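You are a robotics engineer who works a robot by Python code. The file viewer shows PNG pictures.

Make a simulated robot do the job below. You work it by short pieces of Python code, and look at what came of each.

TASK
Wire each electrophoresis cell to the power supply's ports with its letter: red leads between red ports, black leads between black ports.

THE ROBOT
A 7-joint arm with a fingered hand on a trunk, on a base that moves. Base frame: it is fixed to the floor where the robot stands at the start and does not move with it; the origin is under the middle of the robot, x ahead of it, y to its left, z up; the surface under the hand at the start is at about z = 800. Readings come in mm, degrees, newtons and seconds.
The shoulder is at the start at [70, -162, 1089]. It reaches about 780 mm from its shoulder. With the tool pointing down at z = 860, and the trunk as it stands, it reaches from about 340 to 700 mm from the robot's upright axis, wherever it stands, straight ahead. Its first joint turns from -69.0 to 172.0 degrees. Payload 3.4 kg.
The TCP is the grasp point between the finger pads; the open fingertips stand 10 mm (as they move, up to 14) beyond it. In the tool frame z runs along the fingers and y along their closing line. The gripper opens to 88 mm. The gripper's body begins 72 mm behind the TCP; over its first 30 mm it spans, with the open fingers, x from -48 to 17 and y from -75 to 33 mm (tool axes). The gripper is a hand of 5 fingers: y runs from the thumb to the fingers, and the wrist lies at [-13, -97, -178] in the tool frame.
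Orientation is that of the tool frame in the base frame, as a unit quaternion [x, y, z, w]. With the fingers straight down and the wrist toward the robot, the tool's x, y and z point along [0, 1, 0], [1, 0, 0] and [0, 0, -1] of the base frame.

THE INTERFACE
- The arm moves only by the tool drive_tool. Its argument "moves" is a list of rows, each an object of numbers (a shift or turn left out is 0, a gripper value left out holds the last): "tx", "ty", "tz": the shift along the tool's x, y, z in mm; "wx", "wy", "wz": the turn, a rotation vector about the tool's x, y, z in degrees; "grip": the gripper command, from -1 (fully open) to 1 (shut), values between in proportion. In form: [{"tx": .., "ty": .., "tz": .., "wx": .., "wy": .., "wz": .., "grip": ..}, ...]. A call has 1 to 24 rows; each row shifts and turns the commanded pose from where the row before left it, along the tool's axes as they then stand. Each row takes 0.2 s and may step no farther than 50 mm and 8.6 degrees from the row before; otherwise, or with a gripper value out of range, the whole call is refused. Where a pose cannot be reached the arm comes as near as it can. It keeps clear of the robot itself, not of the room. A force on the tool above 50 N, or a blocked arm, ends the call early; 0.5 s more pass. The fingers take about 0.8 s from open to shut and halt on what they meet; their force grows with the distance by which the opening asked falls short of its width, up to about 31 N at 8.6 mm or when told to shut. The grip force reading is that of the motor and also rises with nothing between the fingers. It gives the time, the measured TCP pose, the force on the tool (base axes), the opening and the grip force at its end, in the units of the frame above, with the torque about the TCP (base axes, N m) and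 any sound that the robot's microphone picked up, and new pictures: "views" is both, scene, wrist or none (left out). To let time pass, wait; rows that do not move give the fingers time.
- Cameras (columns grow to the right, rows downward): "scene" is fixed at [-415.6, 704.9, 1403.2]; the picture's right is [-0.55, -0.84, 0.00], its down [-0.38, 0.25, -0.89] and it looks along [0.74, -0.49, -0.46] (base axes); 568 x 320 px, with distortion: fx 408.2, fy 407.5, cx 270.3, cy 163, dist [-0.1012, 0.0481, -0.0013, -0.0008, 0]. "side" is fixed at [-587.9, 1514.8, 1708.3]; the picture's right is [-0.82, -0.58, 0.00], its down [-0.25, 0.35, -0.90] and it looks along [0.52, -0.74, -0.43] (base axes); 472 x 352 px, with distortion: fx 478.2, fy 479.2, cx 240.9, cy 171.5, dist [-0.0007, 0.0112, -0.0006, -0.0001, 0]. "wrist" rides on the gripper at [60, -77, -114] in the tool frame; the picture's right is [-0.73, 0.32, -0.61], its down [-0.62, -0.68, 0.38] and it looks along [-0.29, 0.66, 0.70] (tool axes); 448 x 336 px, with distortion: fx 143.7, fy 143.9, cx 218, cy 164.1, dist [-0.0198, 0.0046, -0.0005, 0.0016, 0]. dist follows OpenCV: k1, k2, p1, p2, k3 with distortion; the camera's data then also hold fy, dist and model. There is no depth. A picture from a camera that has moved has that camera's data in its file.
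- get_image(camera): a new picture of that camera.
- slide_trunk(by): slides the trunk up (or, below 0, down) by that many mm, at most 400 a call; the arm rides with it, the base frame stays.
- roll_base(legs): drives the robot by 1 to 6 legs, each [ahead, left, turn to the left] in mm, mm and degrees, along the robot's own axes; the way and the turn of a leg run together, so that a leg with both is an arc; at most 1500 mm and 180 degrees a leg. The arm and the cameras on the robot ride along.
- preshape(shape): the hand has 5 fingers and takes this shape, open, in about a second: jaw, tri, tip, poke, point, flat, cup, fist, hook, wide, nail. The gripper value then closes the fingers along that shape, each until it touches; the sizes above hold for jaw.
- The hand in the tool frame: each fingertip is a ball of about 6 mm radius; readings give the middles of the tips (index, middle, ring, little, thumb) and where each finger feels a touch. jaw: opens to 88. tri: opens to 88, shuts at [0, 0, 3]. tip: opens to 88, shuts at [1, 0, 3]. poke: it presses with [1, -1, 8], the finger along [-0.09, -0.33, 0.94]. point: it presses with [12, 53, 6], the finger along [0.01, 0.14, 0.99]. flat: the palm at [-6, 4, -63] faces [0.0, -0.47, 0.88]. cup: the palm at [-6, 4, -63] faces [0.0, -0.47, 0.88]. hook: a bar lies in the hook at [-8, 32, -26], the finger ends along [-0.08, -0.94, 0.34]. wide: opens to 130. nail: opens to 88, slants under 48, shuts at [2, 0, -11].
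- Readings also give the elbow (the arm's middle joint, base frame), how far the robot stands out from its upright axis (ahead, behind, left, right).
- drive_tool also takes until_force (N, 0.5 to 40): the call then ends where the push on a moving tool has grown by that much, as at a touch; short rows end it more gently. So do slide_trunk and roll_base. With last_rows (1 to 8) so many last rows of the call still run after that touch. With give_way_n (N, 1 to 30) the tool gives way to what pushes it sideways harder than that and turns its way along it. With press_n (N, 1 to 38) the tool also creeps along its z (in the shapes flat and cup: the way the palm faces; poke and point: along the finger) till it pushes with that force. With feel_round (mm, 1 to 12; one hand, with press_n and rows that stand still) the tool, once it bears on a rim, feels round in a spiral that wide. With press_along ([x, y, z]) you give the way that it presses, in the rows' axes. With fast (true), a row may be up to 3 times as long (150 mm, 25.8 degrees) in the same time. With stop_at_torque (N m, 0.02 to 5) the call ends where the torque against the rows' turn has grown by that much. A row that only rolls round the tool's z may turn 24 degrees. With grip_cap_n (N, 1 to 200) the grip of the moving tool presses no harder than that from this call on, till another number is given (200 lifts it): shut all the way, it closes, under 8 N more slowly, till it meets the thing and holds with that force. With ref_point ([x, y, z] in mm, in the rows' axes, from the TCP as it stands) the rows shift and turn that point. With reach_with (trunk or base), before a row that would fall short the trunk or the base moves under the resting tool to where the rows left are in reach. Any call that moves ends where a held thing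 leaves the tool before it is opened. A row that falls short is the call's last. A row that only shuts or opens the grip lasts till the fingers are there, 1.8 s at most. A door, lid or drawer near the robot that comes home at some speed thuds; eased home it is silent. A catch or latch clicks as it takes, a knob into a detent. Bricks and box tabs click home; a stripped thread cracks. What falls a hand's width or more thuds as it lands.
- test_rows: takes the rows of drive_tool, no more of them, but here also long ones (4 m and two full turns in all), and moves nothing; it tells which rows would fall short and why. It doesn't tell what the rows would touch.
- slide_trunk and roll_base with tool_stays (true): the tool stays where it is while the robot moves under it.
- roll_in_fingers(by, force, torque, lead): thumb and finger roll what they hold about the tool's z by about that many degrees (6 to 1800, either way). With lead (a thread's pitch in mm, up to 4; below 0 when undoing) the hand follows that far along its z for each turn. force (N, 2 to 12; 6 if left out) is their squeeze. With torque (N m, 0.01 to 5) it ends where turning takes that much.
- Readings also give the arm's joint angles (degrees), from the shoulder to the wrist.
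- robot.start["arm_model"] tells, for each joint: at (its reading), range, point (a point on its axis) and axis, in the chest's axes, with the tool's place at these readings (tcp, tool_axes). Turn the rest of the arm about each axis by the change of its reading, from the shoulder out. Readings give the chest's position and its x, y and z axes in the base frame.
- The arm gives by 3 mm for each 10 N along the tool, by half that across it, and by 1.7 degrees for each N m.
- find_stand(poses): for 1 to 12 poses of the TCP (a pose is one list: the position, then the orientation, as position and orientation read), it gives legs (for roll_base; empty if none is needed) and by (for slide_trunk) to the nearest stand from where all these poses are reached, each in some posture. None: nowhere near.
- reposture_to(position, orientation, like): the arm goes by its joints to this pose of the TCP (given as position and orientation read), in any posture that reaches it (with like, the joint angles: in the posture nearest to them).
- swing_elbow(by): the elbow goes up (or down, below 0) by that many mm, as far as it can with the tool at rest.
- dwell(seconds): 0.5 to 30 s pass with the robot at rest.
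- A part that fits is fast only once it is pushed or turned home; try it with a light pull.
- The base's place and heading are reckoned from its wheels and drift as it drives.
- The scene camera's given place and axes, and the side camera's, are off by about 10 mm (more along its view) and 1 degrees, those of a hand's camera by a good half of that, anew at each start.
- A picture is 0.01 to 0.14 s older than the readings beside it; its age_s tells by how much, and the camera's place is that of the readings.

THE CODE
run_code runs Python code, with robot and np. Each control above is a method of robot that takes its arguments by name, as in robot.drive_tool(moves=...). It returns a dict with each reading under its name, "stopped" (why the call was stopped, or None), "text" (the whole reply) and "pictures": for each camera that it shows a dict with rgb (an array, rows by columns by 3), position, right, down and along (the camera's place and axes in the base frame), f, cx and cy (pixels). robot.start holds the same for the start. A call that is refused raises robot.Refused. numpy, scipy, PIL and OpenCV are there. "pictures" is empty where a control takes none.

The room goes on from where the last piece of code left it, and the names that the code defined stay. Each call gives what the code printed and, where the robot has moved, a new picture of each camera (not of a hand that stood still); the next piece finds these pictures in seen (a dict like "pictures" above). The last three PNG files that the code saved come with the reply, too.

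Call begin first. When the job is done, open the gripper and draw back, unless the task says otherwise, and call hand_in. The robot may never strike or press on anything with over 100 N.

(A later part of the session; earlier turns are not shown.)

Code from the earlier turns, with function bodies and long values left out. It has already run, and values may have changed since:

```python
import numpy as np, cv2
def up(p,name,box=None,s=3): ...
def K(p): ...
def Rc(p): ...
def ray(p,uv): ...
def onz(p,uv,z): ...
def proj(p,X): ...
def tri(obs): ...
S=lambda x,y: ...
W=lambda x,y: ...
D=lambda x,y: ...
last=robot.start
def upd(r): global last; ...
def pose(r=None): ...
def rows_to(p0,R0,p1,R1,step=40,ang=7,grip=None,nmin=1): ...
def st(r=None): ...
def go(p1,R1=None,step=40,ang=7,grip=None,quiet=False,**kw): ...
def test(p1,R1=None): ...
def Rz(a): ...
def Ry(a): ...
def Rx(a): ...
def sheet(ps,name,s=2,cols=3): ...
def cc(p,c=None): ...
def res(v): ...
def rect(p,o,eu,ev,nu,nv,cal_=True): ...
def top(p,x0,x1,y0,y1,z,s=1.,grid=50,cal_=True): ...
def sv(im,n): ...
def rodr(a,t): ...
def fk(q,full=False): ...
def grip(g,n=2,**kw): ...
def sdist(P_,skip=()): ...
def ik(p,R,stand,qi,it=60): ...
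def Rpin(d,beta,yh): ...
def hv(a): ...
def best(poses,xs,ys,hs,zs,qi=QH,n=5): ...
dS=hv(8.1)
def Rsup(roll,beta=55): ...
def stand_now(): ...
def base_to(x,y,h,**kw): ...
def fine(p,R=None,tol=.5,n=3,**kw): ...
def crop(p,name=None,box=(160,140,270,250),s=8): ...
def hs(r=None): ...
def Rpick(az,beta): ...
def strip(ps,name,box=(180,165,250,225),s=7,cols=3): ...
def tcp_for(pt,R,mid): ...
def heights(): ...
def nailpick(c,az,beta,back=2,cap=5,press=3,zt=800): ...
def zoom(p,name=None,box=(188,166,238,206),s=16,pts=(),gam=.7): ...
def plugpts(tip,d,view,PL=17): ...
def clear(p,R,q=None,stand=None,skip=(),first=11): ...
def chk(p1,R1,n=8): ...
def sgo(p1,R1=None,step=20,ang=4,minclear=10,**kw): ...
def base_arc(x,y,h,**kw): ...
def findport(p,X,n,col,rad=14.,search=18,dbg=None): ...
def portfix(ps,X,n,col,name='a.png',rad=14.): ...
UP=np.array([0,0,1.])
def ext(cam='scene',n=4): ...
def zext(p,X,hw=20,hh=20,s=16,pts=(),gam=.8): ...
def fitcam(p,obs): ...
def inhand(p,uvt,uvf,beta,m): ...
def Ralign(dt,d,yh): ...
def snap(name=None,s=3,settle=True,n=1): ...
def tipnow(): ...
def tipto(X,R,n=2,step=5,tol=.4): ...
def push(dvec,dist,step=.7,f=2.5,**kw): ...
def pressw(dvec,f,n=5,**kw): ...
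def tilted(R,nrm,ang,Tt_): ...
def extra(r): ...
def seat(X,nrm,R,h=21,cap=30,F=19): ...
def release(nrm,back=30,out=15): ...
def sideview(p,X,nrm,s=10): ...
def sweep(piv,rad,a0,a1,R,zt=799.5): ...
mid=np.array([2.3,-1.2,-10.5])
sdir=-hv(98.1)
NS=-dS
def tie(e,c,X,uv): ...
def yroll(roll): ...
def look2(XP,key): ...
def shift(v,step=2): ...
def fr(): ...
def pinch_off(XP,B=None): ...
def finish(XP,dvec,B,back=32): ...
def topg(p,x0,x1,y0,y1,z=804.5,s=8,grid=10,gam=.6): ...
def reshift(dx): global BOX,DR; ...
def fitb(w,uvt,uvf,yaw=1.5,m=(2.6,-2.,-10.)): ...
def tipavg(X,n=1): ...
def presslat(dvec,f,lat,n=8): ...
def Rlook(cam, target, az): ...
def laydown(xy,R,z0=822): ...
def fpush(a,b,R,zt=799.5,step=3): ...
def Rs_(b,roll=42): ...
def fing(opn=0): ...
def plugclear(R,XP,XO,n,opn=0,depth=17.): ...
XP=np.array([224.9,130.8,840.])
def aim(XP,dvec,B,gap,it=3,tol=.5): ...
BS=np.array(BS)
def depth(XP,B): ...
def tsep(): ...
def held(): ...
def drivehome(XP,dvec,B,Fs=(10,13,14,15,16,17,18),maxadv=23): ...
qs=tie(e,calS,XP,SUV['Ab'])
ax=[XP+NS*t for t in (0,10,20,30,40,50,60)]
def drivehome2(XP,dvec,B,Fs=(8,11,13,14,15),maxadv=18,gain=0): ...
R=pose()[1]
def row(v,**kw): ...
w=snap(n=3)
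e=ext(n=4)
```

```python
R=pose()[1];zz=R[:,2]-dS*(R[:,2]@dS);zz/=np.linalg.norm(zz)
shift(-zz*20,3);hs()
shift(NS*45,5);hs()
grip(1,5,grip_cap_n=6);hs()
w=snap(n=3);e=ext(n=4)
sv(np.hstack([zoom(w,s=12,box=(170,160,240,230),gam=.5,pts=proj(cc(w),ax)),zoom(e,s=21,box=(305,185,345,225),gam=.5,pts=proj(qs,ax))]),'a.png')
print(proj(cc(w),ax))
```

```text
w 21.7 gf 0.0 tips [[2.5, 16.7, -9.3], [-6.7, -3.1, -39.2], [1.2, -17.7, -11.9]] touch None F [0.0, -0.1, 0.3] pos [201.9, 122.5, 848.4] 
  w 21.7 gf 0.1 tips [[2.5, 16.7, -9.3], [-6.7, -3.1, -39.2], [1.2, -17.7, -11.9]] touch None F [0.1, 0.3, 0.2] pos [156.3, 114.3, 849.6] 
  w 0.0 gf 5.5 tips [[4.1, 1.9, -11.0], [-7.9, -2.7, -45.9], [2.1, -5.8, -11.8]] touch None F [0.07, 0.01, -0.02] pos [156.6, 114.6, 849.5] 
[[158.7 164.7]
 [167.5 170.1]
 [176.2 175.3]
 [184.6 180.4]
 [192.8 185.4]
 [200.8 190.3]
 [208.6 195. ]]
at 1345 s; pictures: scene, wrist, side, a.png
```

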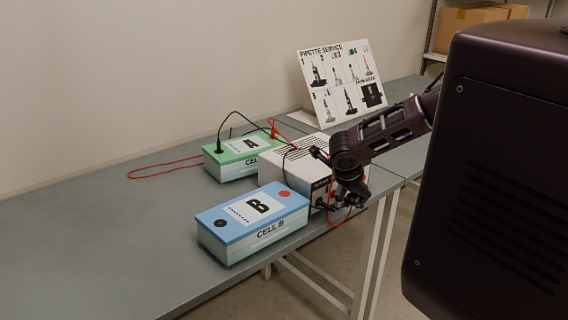

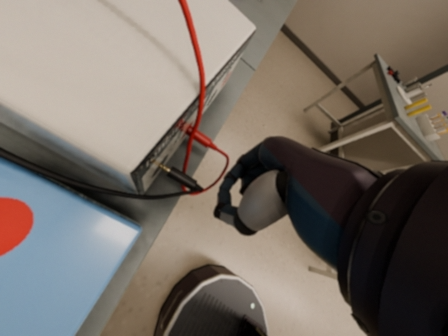

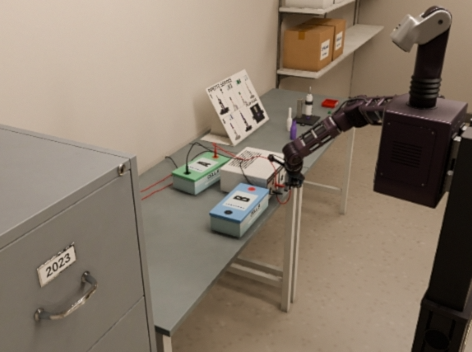

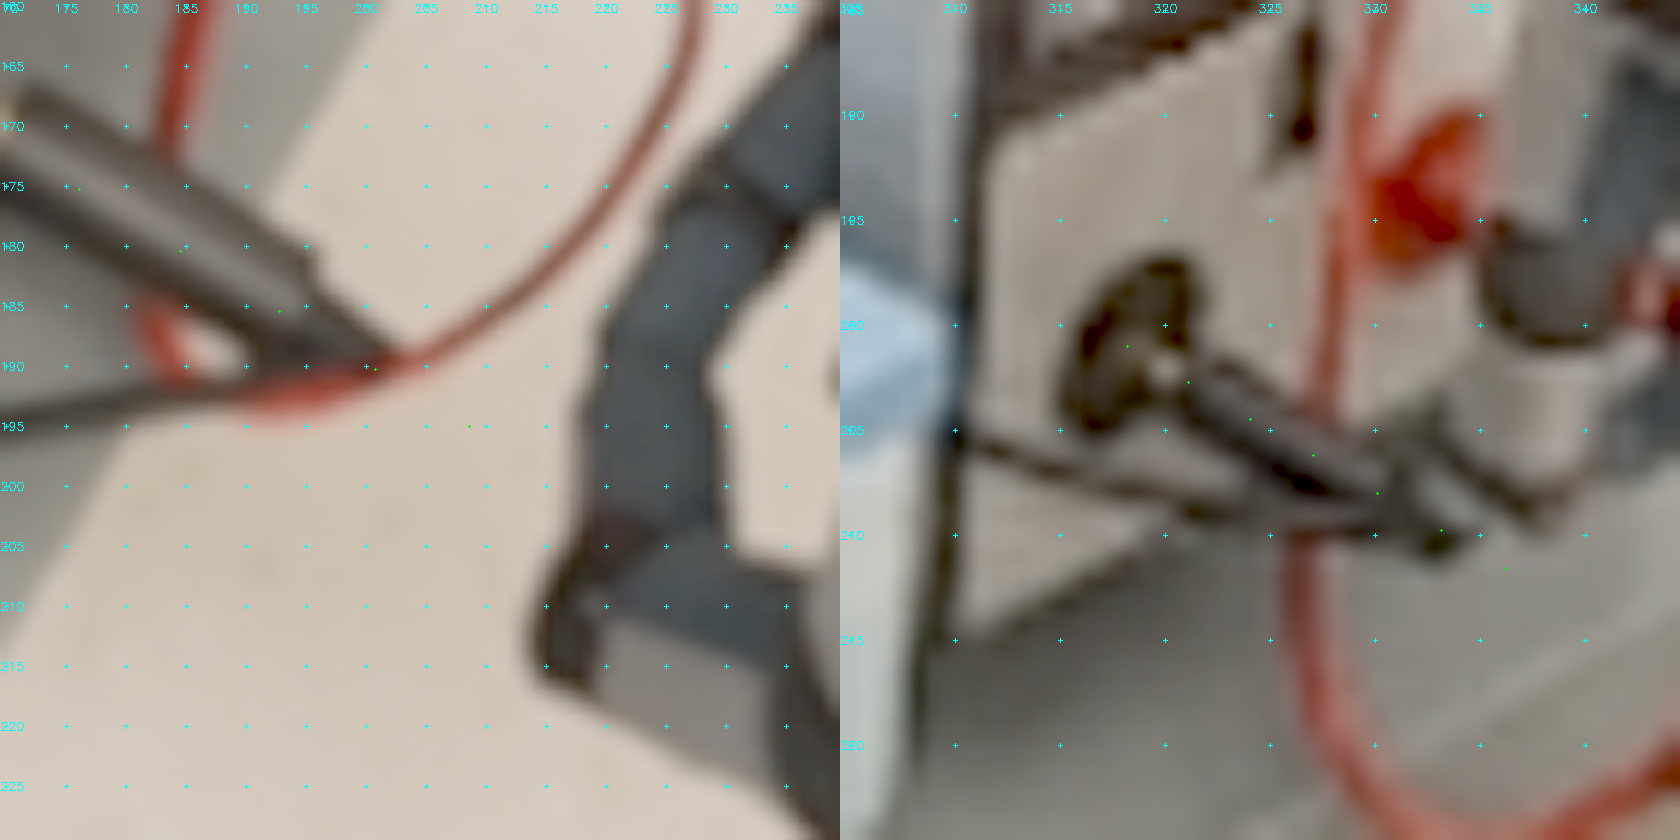

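```python
X,er=tri([(cc(w),(202,189.3)),(qs,(333.8,210.2))]);print(BS@(X-XP),er)
def ppt():
    p,R=pose();return p+R@(np.array(last['fingertips'][0])+[0,4.5,0])
def Mhole(XP,B):
    p,R=pose();F=np.array(last.get('mean force',last['force']));M=np.array(last['wrist_torque'])+np.cross((p-XP)/1000,F);return (B@M).round(3)
RE=BS@(X-XP);tgt=np.array([RE[0]-13,np.clip(RE[1],-1,1.5),np.clip(RE[2],-1.5,1)+.7])
o=BS@(ppt()-XP);print(o);shift(BS.T@((tgt-o)*[1,1,0]),3);
for i in range(2):
    upd(robot.dwell(seconds=.5));o=BS@(ppt()-XP);shift(BS.T@(tgt-o),2.5)
upd(robot.dwell(seconds=.5));print(BS@(ppt()-XP))
r=push(dS,12,.6,1.8);upd(robot.dwell(seconds=.5));print(BS@(ppt()-XP),BS@np.array(last['mean force']));hs()
w=snap(n=3);e=ext(n=4)
sv(np.hstack([zoom(w,s=12,box=(170,160,240,230),gam=.5,pts=proj(cc(w),ax)),zoom(e,s=21,box=(305,185,345,225),gam=.5,pts=proj(qs,ax))]),'a.png')
```

```text
[-50.9   2.   -1.6] [0.2 0.2]
[-67.5  15.1  19.4]
[-65.2   1.4  -0. ]
[-55.5   2.8  -1.3] [-1.1 -0.1 -0.1]
  w 0.0 gf 6.2 tips [[4.1, 1.9, -11.0], [-7.4, -2.0, -49.8], [2.1, -5.8, -11.8]] touch None F [-1.06, -0.03, -0.1] pos [166.8, 128.5, 828.8]
at 1355 s; pictures: scene, wrist, side, a.png
```

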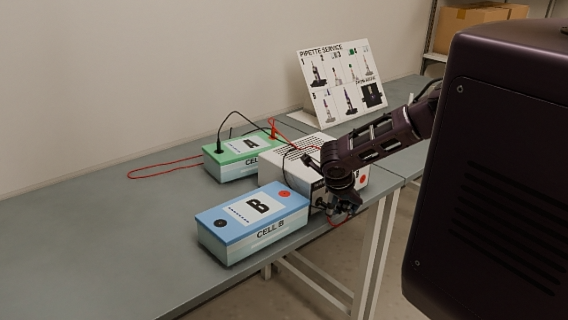

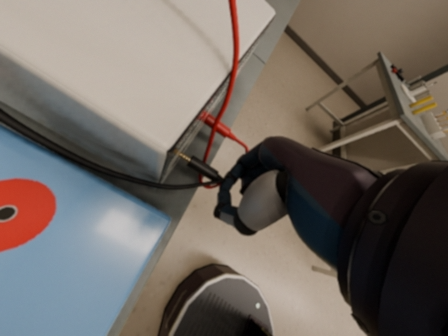

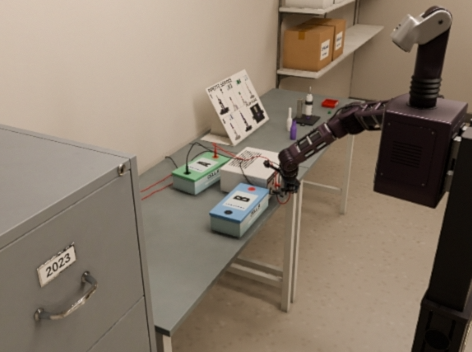

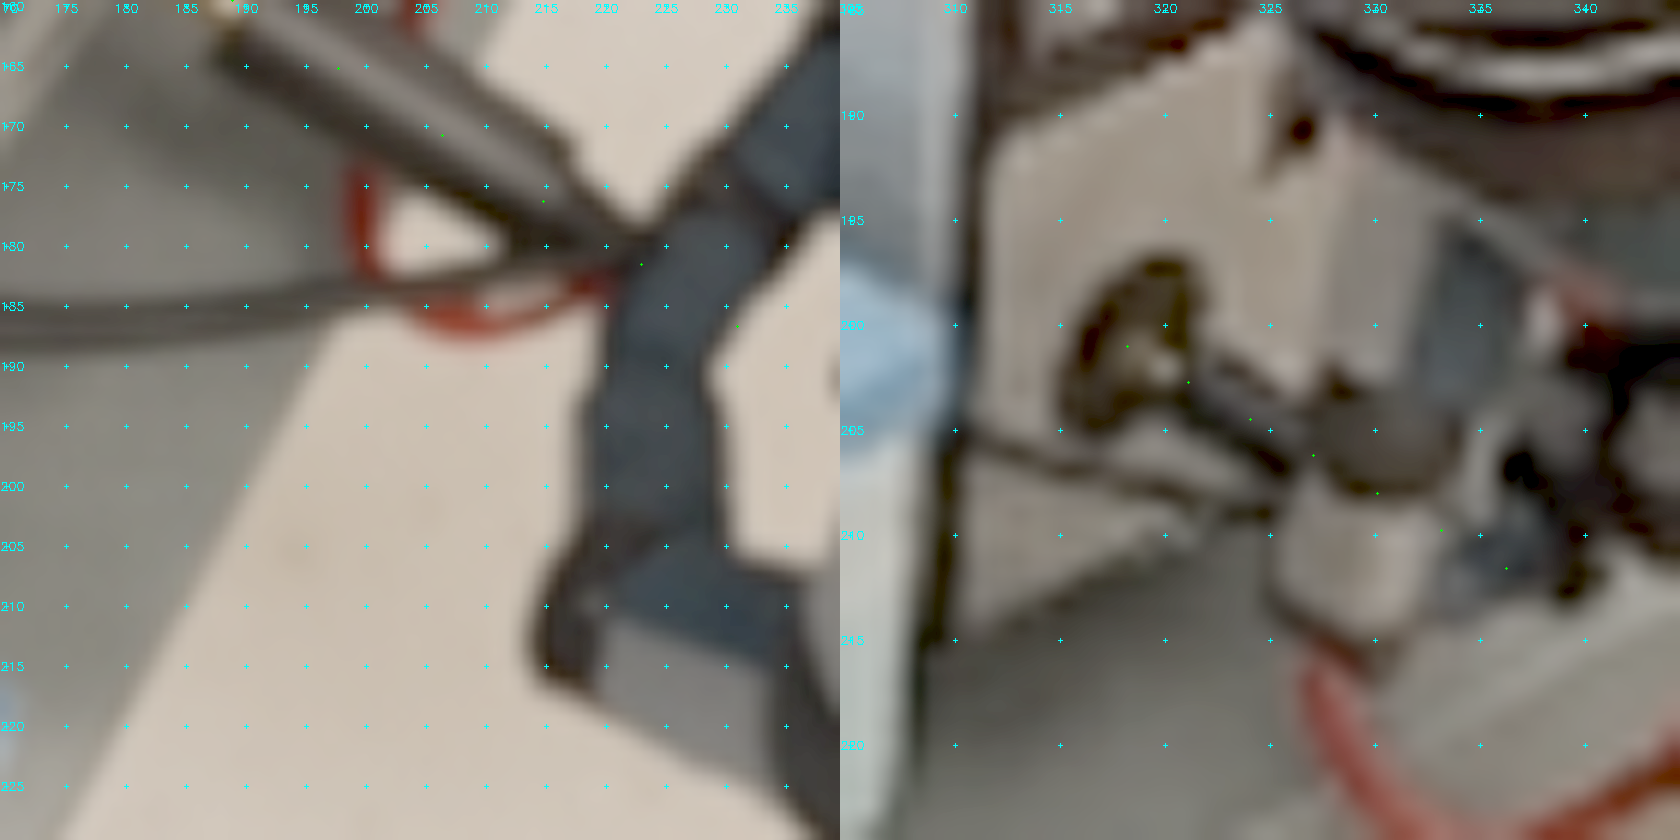

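```python
def rearpush(XP,dvec,B,Fs,maxadv=16,n=5):
    a0=(B@(ppt()-XP))[0]
    for f in Fs:
        r=pressw(dvec,f,n);Fv=(B@np.array(r['mean force'])).round(1);o=(B@(ppt()-XP)).round(1)
        print(f,'pt',o,'F',Fv,'M',Mhole(XP,B),'touch',r['touch'][0] if r.get('touch') else None,r['fingertips'][0],extra(r))
        if 'snap' in r['text'].split('chest axes')[-1]: return True
        if o[0]-a0>maxadv: return False
        lat=Fv*[0,1,1]
        if np.linalg.norm(lat)>3.5: return False
        if np.linalg.norm(lat)>.9: shift(B.T@(lat*min(.5,1/np.linalg.norm(lat))))
    return False
ok=rearpush(XP,dS,BS,(4,7,10,12,13,14));print(ok)
w=snap(n=2);e=ext(n=2)
sv(np.hstack([zoom(w,s=12,box=(170,150,240,220),gam=.5,pts=proj(cc(w),ax)),zoom(e,s=21,box=(305,185,345,225),gam=.5,pts=proj(qs,ax))]),'a.png')
```

```text
4 pt [-54.4   2.3   0.4] F [-2.6 -0.2  0.1] M [-0. -0. -0.] touch None [4.1, 1.9, -11.0] []
7 pt [-51.5   1.2  -0.2] F [-3.3  0.3 -0.4] M [-0.  0.  0.] touch None [4.1, 1.9, -11.0] []
10 pt [-50.3   1.2  -0.5] F [-7.7 -0.7  0.2] M [-0.  0. -0.] touch [4.5, 1.7, -10.0] [4.1, 1.9, -11.0] []
12 pt [-49.1   1.9  -0.7] F [-10.5  -0.8   0.5] M [-0.   0.  -0.1] touch [4.5, 1.9, -12.0] [4.1, 1.9, -11.0] []
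13 pt [-48.6   1.8  -1.1] F [-11.5  -0.7   0.6] M [-0. -0. -0.] touch [5.3, 1.8, -11.2] [4.1, 1.9, -11.0] []
14 pt [-42.6   0.8   0.5] F [-9.9 -0.4  0.4] M [-0.  0. -0.] touch [5.6, 1.4, -9.6] [4.1, 1.9, -11.0] ['heard: snap']
True
at 1364 s; pictures: scene, wrist, side, a.png
```

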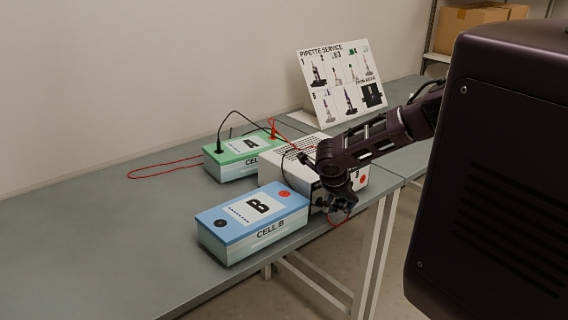

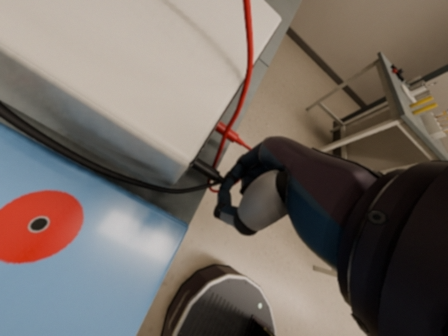

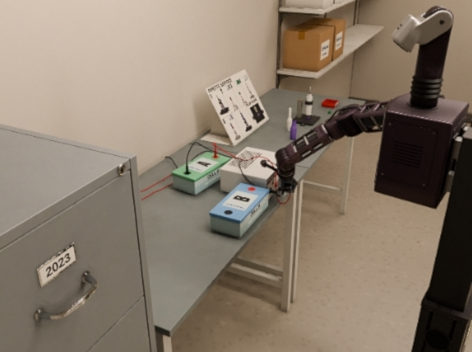

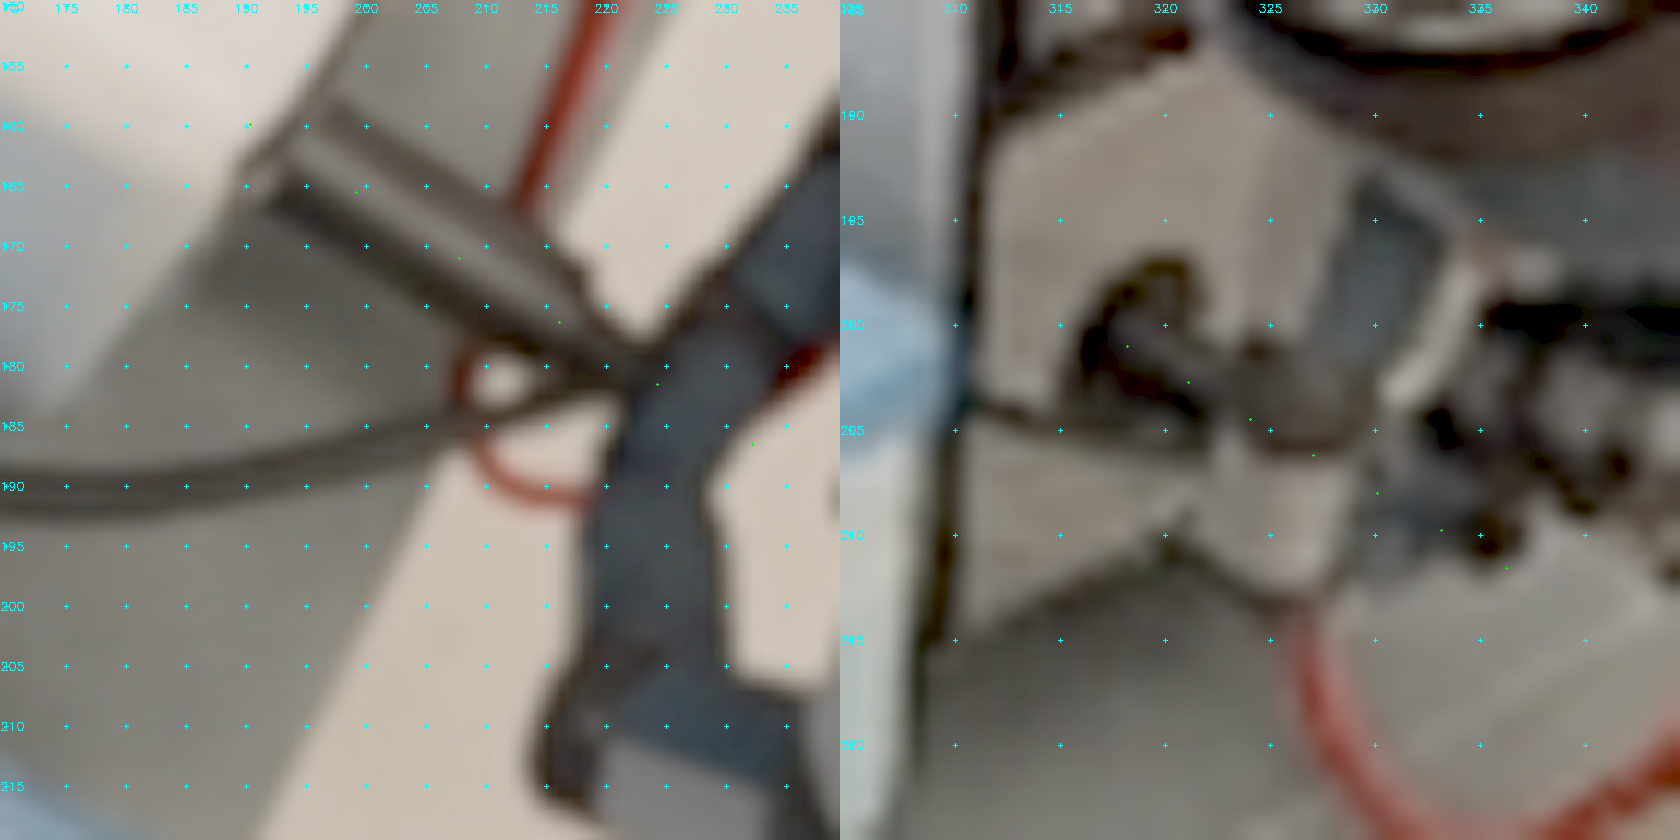

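```python
r=pressw(dS,13,4);print(BS@(ppt()-XP),BS@np.array(r['mean force']),extra(r))
shift(NS*12,2);shift(NS*30+UP*10,6)
w=snap(n=3);e=ext(n=3)
sv(np.hstack([sideview(w,XP,NS),sideview(w,XP+54.6*sdir,NS)]),'a.png');zoom(e,'b.png',box=(190,90,380,240),s=6)
```

```text
[-42.5   0.8   0.8] [-11.3  -0.9   0.6] []
at 1369 s; pictures: scene, wrist, side, a.png, b.png
```

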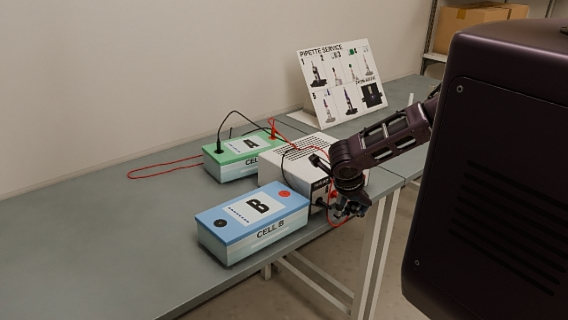

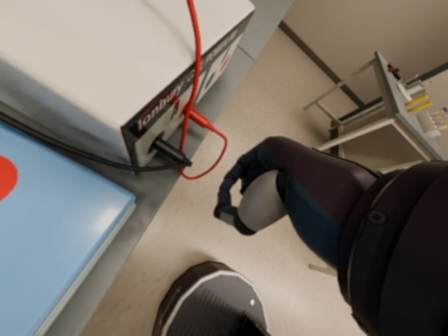

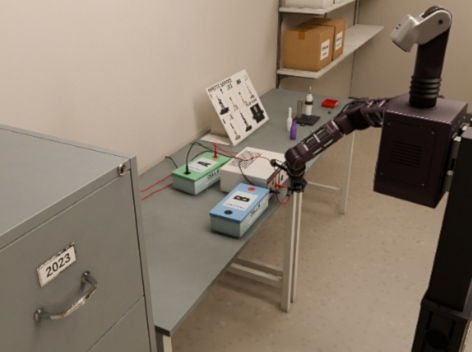

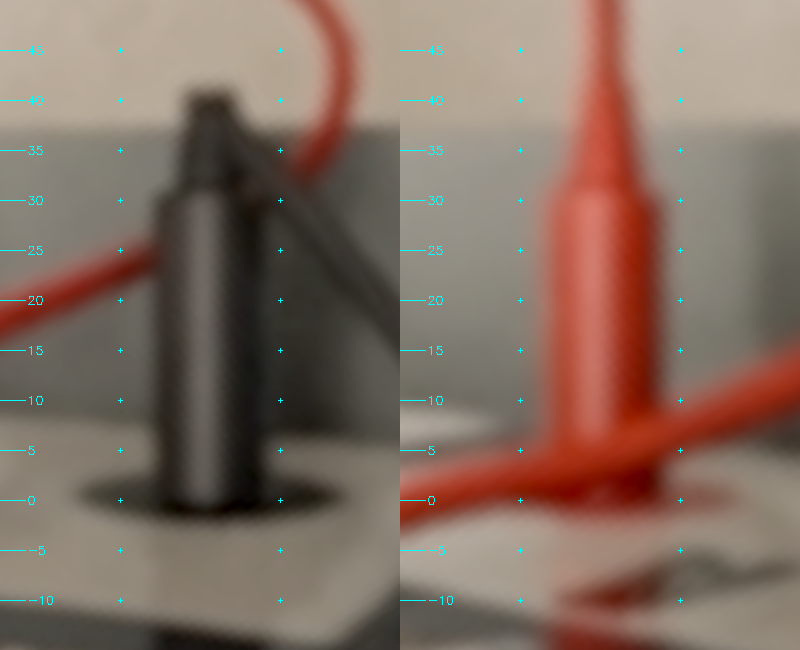

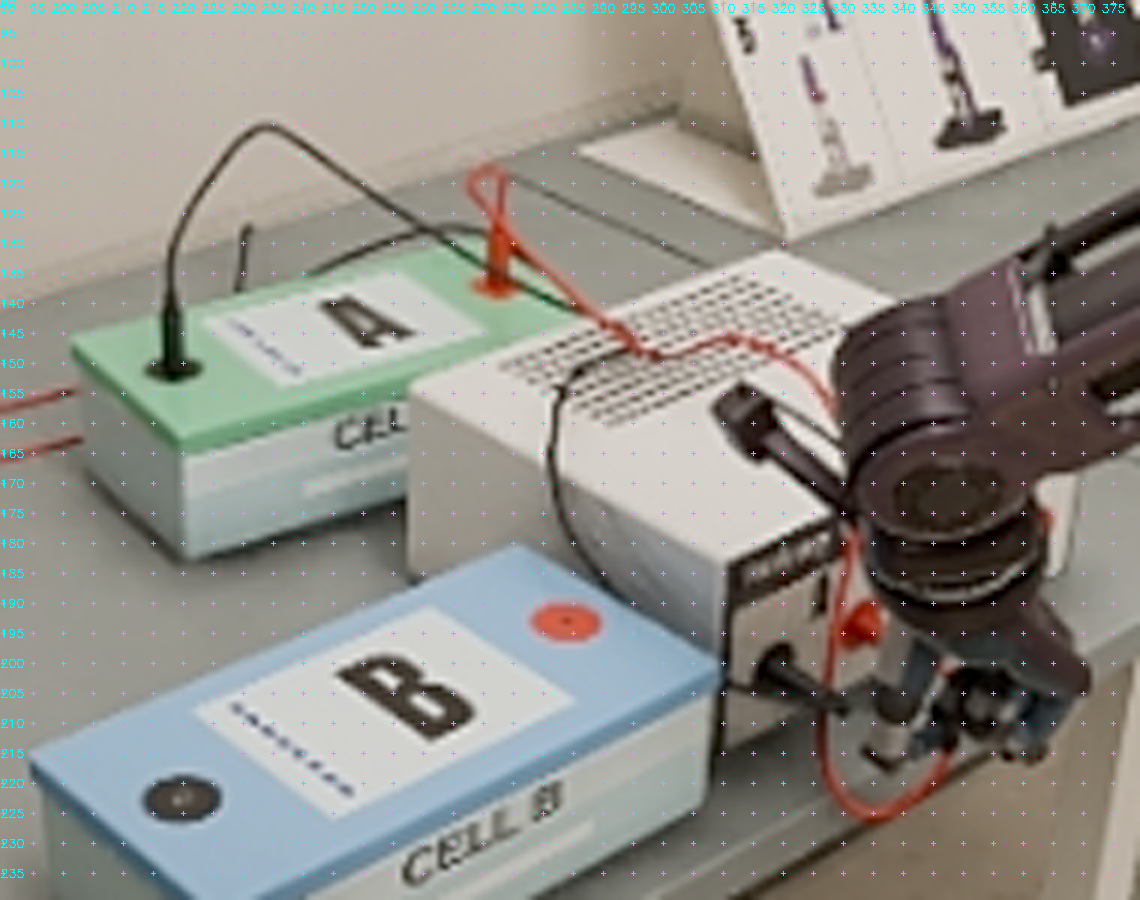

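```python
XAb=XP.copy()
p,R=pose()
sgo([120,140,1000],R,step=20)
sgo([190,200,1110],Rpick(95,88),step=20,ang=6)
grip(0.5,3)
base_arc(-150,200,12);base_arc(15,55,22);st();print(stand_now())
reshift([0,-5])
sgo([680,60,1050],Rpick(135,88),step=25,ang=6)
upd(robot.slide_trunk(by=-90));print(stand_now())
w=snap('a.png',n=3);sv(topg(w,540,850,-110,330,s=3,grid=20),'c.png')
```

```text
at [117.8 140.4 998.6] J [  93.   48. -119.  101.   64.  -79.  147.] clear ((89.1, 'ps', 17), 6, np.float64(0.0)) w 0.0 gf 5.7
at [ 192.5  201.6 1110.3] J [ 109.   49. -121.   98.   70.  -45.   56.] clear ((209.0, 'ps', 14), 7, np.float64(0.0)) w 0.0 gf 6.5
base [-154.7, 203.9, 12.3] None tcp [459.6, 129.3, 1110.1] w 22.0
base [17.0, 54.0, 21.8] None tcp [629.2, 85.7, 1111.3] w 22.0
pos [ 629.2   85.7 1111.3] F [-0.9 -0.3  0.3] w 22.0 gf 0.1 J [ 109.   49. -121.   98.   70.  -45.   56.] stop None
(17.0, 54.0, 21.8, 1305.2)
at [ 679.7   59.5 1049.2] J [  95.   48. -114.   75.   99.  -34.    3.] clear ((122.5, 'wall', 14), 27, np.float64(0.0)) w 22.0 gf 0.1
(17.0, 54.0, 21.8, 1207.4)
at 1384 s; pictures: scene, wrist, side, a.png, c.png
```

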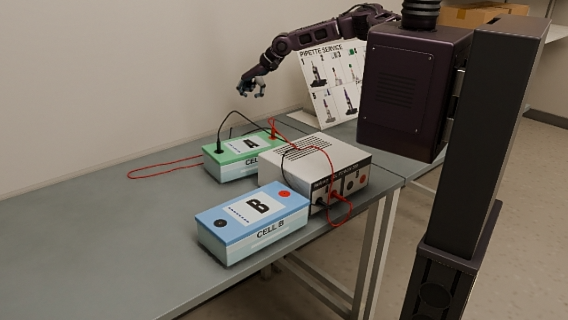

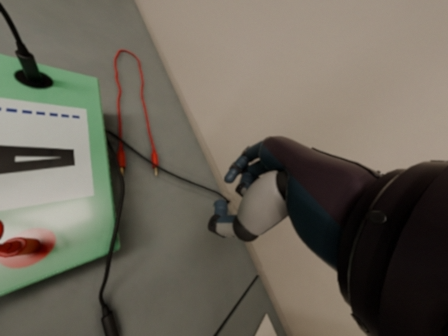

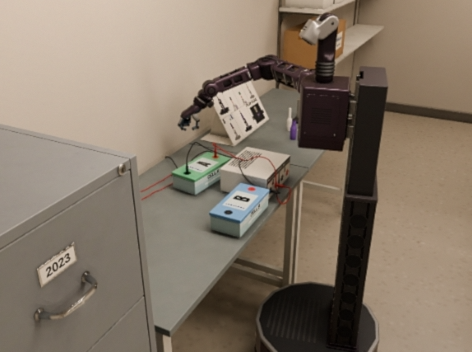

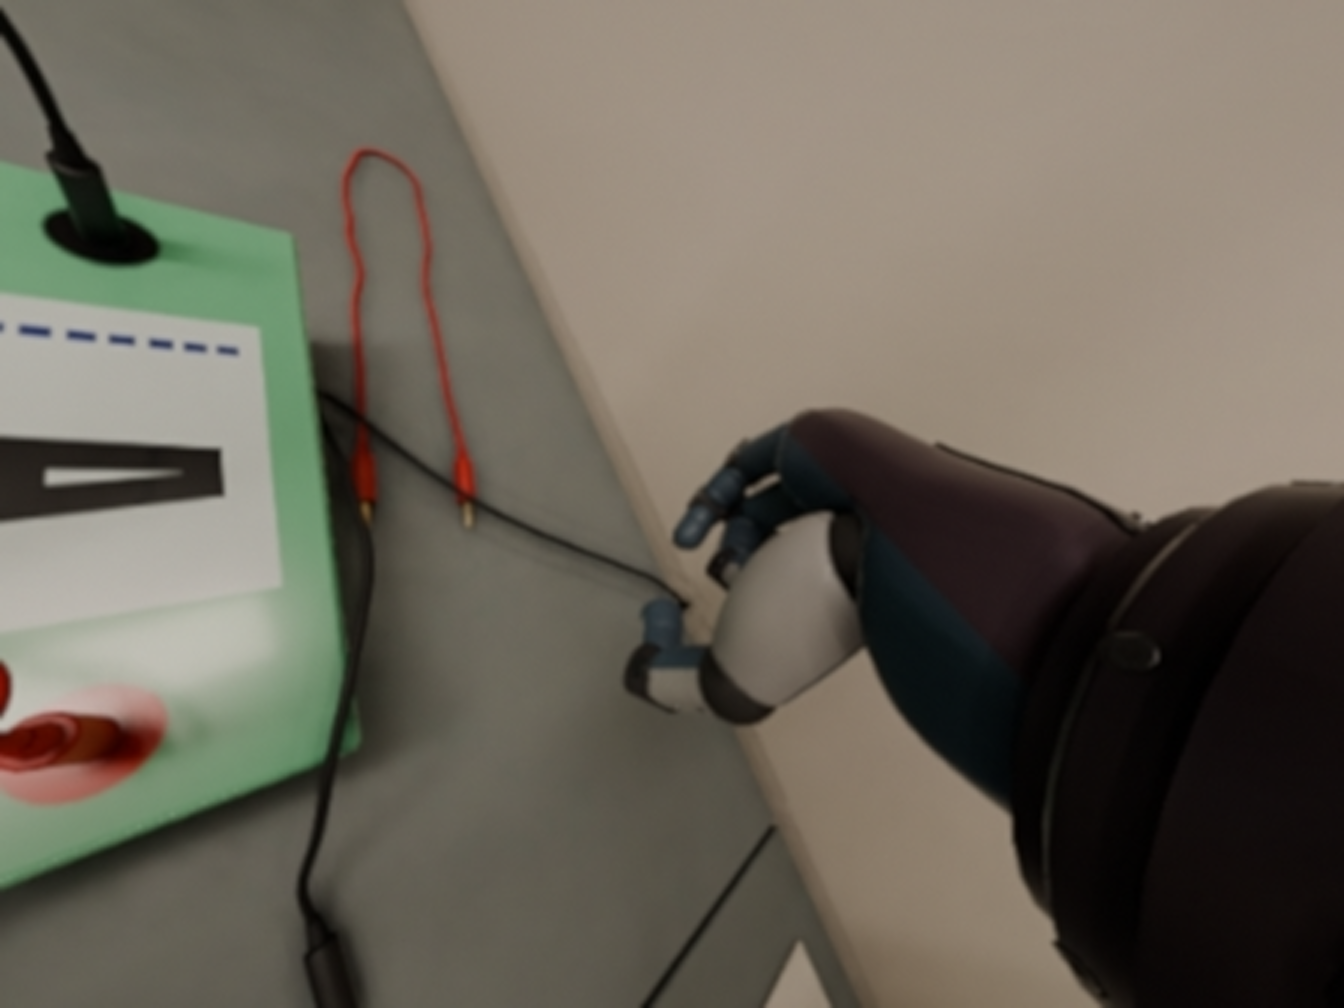

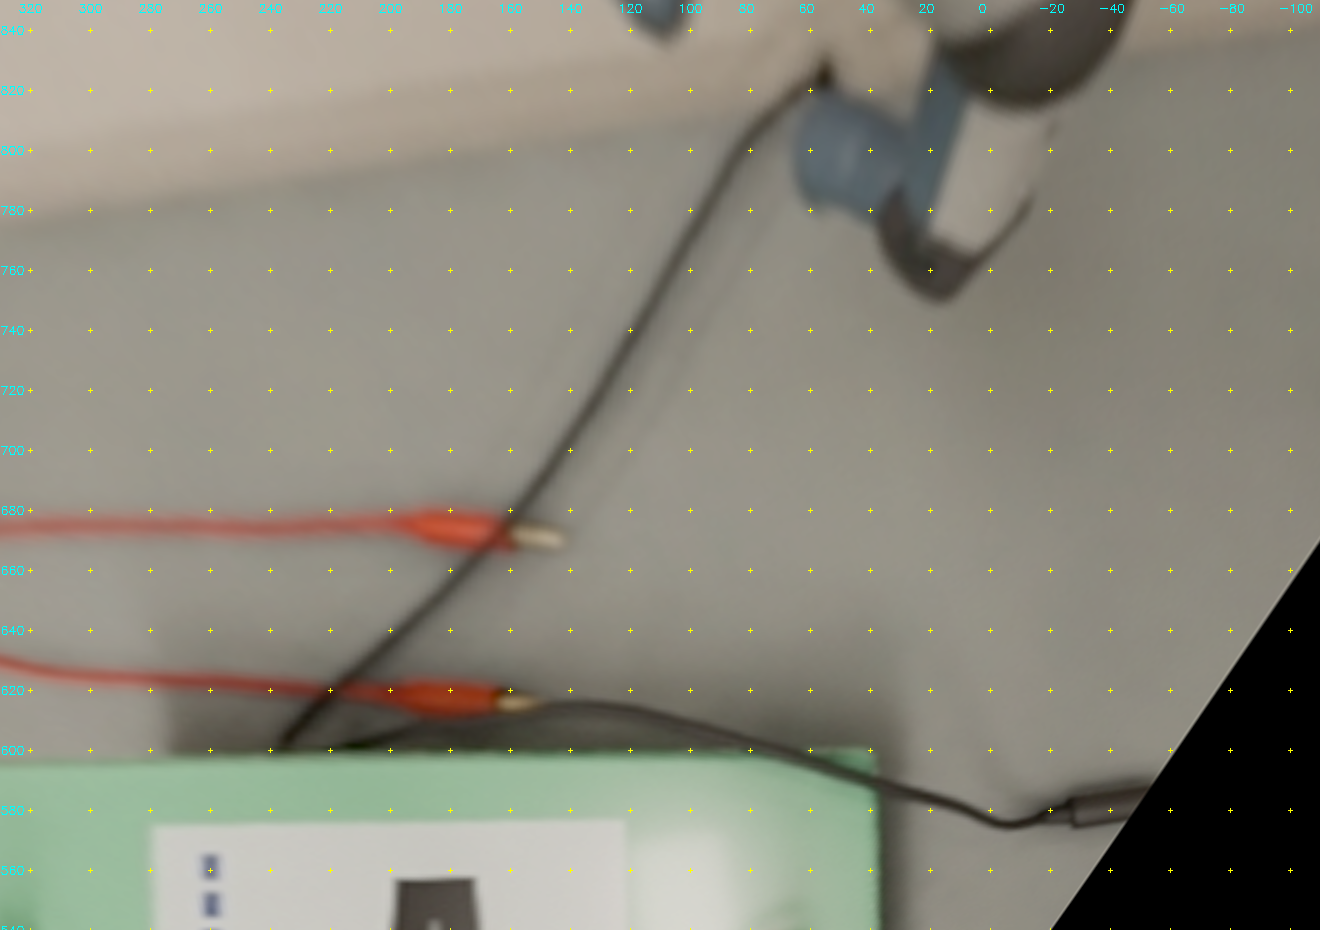

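```python
sgo([750,0,900],Rpick(125,90),step=15)
w=snap('a.png',n=3);zoom(w,'b.png',box=(130,90,260,200),s=8)
sgo([620,-45,880],Rpick(115,90),step=15)
w2=snap(n=3);sv(topg(w2,540,640,-110,30,s=8),'c.png')
```

```text
at [748.3   0.9 899.6] J [  81.   40. -105.   44.  112.  -34.  -18.] clear ((67.2, 'wall', 14), 33, np.float64(0.0)) w 22.0 gf 0.1
at [620.3 -46.3 881.5] J [  87.   65. -117.   96.   50.  -32.   55.] clear ((82.9, 'card', 21), 28, np.float64(0.0)) w 22.0 gf 0.0
at 1390 s; pictures: scene, wrist, side, a.png, b.png, c.png
```

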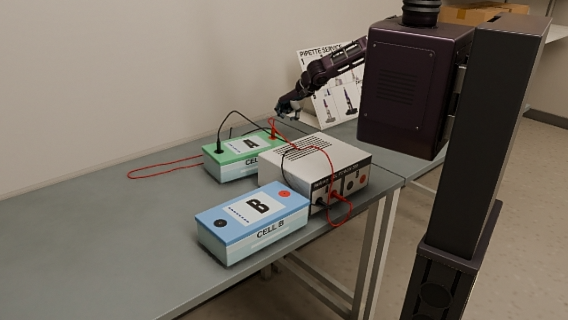

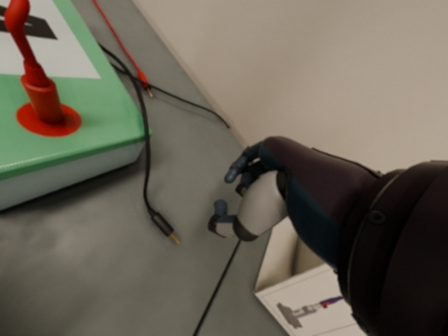

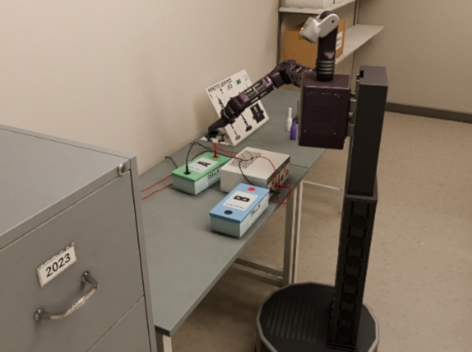

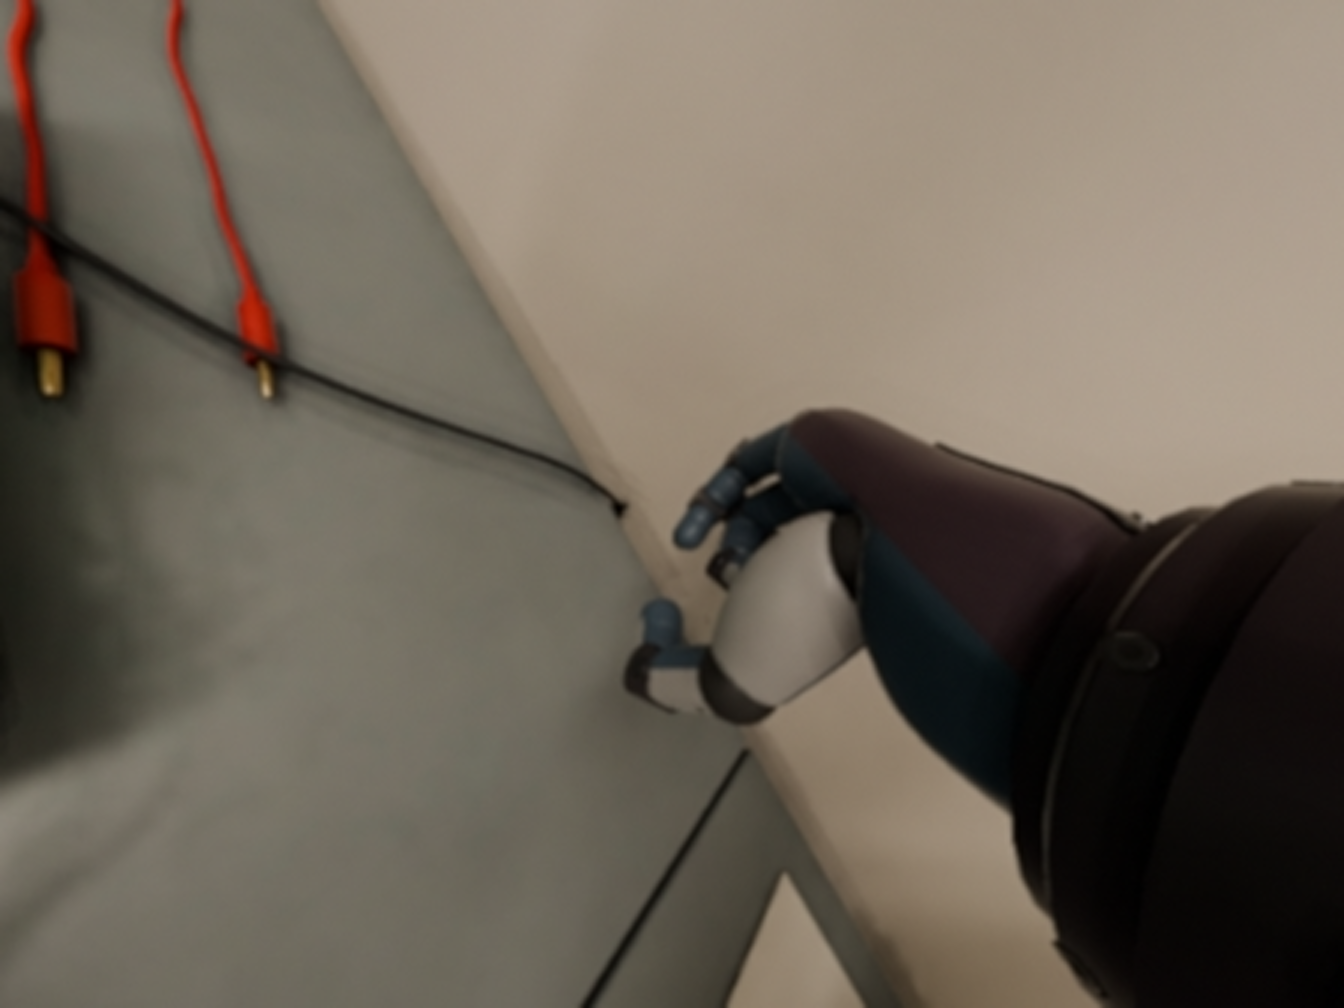

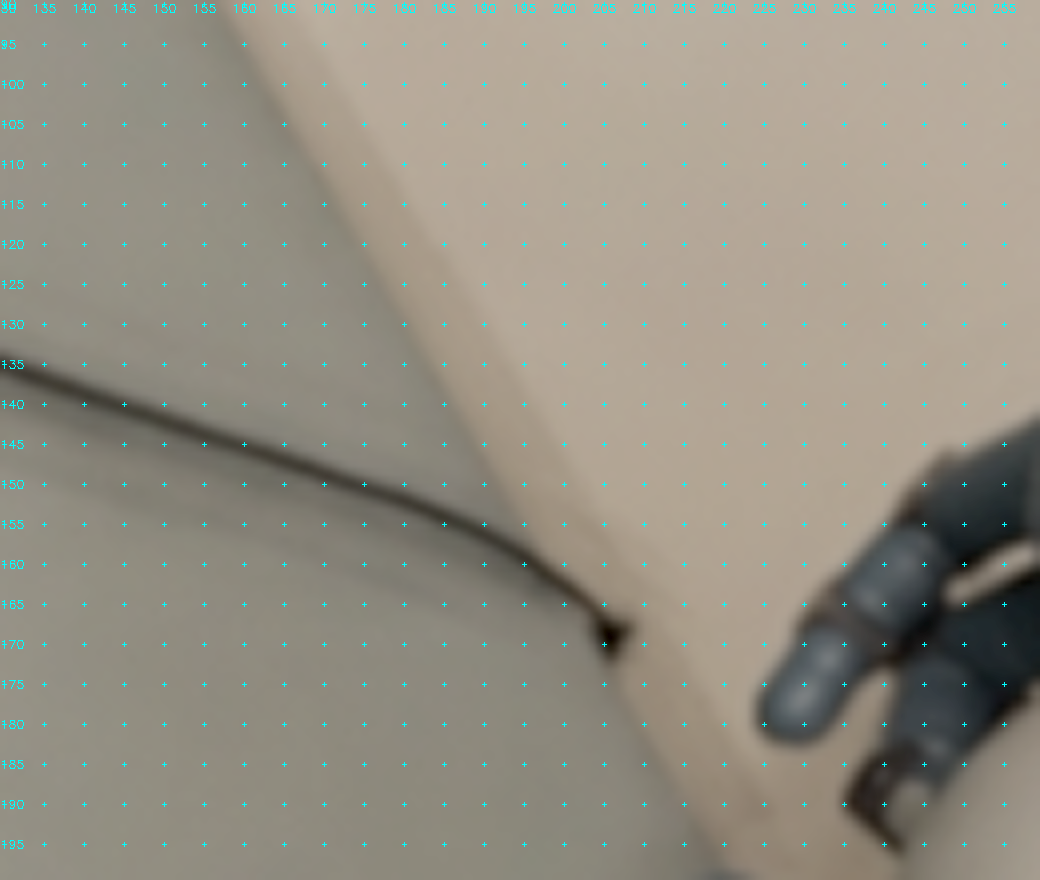

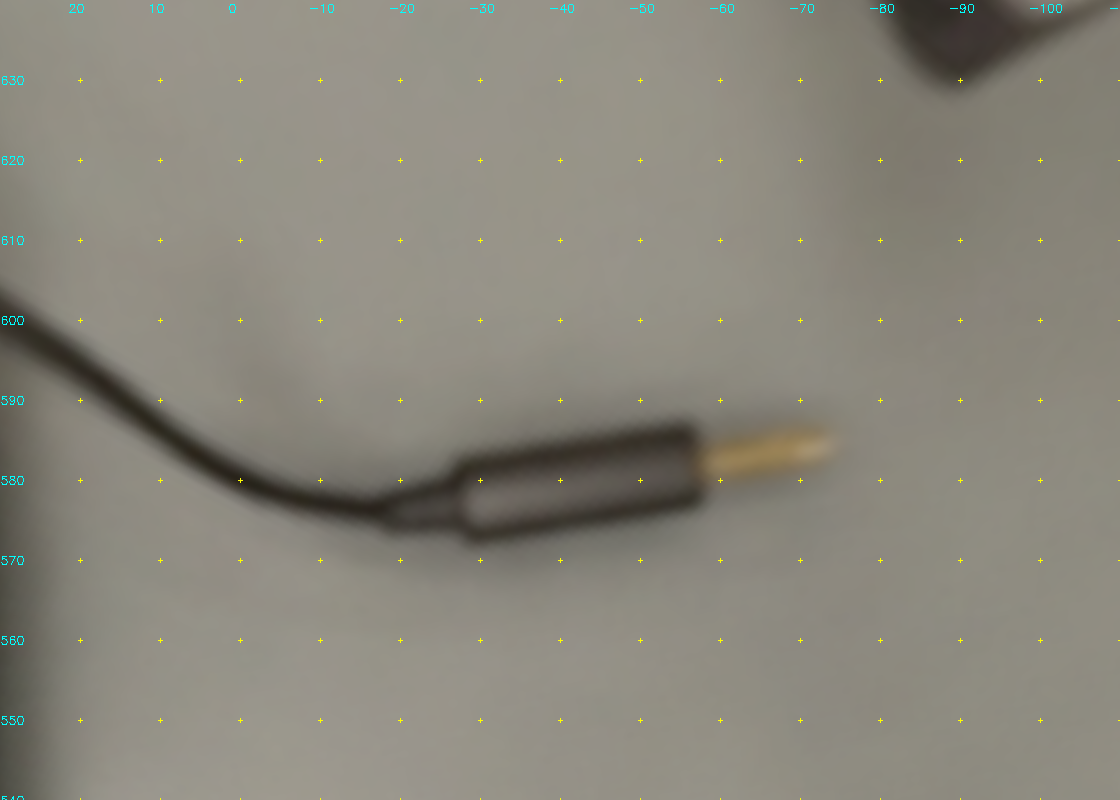

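```python
R_=Rpick(99,90)
print(chk(tcp_for([579.8,-42.5,805],R_,mid),R_))
q0=np.array(last['joint angles'])
for P in ([720,70,1200],[720,70,1350],[720,70,1480],[650,70,1480]):
    for az,zc in ((110,1450),(120,1450)):
        print(P,az,ik(np.array(P,float),Rpick(az,90),(17,54,21.8,min(zc,P[2]+150)),q0,40))
```

```text
((20.0, 'ps', 17), 32, np.float64(0.0))
[720, 70, 1200] 110 (array([  52.1,   59.2, -111.7,   41.8,   38.2,   -8.9,   14. ]), np.float64(1.0837405335448307e-13), np.float64(35.31822301268639))
[720, 70, 1200] 120 (array([  51.8,   59.8, -111.3,   39.1,   46.6,   -5.6,   -1.6]), np.float64(2.6542482654415774e-13), np.float64(35.695166336802615))
[720, 70, 1350] 110 (array([  57.4,   58.2, -111. ,   39.6,   42. ,  -13.8,   10.9]), np.float64(1.4746994838683667e-13), np.float64(35.98185459859063))
[720, 70, 1350] 120 (array([  57. ,   58.7, -110.5,   36.8,   49.7,  -11.1,   -4. ]), np.float64(2.9785073770345433e-13), np.float64(34.77615759632436))
[720, 70, 1480] 110 (array([  69.9,   49.4, -109.3,   21.6,   50.8,  -26.2,   -1.5]), np.float64(2.9725298030717357e-13), np.float64(19.619525916888115))
[720, 70, 1480] 120 (array([  69.2,   49.3, -108.2,   17.6,   57. ,  -25.2,  -15.1]), np.float64(2.5871018501005016e-13), np.float64(15.643731087013954))
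[650, 70, 1480] 110 (array([  74.3,   60.5, -110.1,   50.5,   48.2,  -30. ,   16.3]), np.float64(2.8077602708898326e-13), np.float64(36.85459436273548))
[650, 70, 1480] 120 (array([  73.5,   61.6, -109.1,   48.4,   53.4,  -27.1,    4. ]), np.float64(1.407072111565293e-13), np.float64(37.87824904119847))
at 1390 s; pictures: none, as the robot has not moved
```

```python
p,R=pose();print(last['joint angles'],ik(p,R,stand_now(),np.array(last['joint angles']),20))
```

```text
[86.9, 65.2, -117.3, 96.4, 49.9, -32.0, 55.1] (array([  37.8,   82.7, -126.3,   68.1,   13.8,   15.8,   31.2]), np.float64(1.0758037307644555e-13), np.float64(20.712707608763267))
at 1390 s; pictures: none, as the robot has not moved
```

```python
q0=np.array(robot.start['arm_model']['at'])
p,R=pose();print(last['joint angles'],ik(p,R,stand_now(),np.array(last['joint angles']),20))
qq=np.array(last['joint angles'])
for PP in ([720,70,1200],[720,70,1350],[720,70,1480],[650,70,1480]):
    for az_ in (110,):
        print(PP,az_,ik(np.array(PP,float),Rpick(az_,90),(17,54,21.8,min(1450,PP[2]+150)),qq,40))
import builtins
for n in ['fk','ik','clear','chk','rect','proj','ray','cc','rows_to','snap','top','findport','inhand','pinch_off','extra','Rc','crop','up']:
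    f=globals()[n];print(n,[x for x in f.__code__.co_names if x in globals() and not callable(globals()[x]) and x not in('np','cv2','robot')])
```

```text
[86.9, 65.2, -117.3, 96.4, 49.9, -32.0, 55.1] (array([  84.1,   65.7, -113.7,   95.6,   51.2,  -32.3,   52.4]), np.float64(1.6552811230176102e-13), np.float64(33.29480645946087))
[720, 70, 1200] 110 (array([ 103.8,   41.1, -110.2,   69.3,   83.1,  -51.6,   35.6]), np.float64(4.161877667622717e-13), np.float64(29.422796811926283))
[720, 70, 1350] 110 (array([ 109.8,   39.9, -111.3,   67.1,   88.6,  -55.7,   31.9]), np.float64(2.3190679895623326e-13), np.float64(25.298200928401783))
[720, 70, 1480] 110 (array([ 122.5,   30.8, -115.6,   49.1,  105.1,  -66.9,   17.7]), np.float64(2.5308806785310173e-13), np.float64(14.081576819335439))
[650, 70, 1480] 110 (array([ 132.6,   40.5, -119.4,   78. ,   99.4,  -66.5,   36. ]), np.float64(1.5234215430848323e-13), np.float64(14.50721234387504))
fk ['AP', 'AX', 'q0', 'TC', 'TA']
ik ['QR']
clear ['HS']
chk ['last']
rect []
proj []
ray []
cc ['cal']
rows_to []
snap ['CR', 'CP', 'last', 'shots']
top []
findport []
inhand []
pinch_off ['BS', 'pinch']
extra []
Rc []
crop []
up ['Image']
at 1390 s; pictures: none, as the robot has not moved
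```

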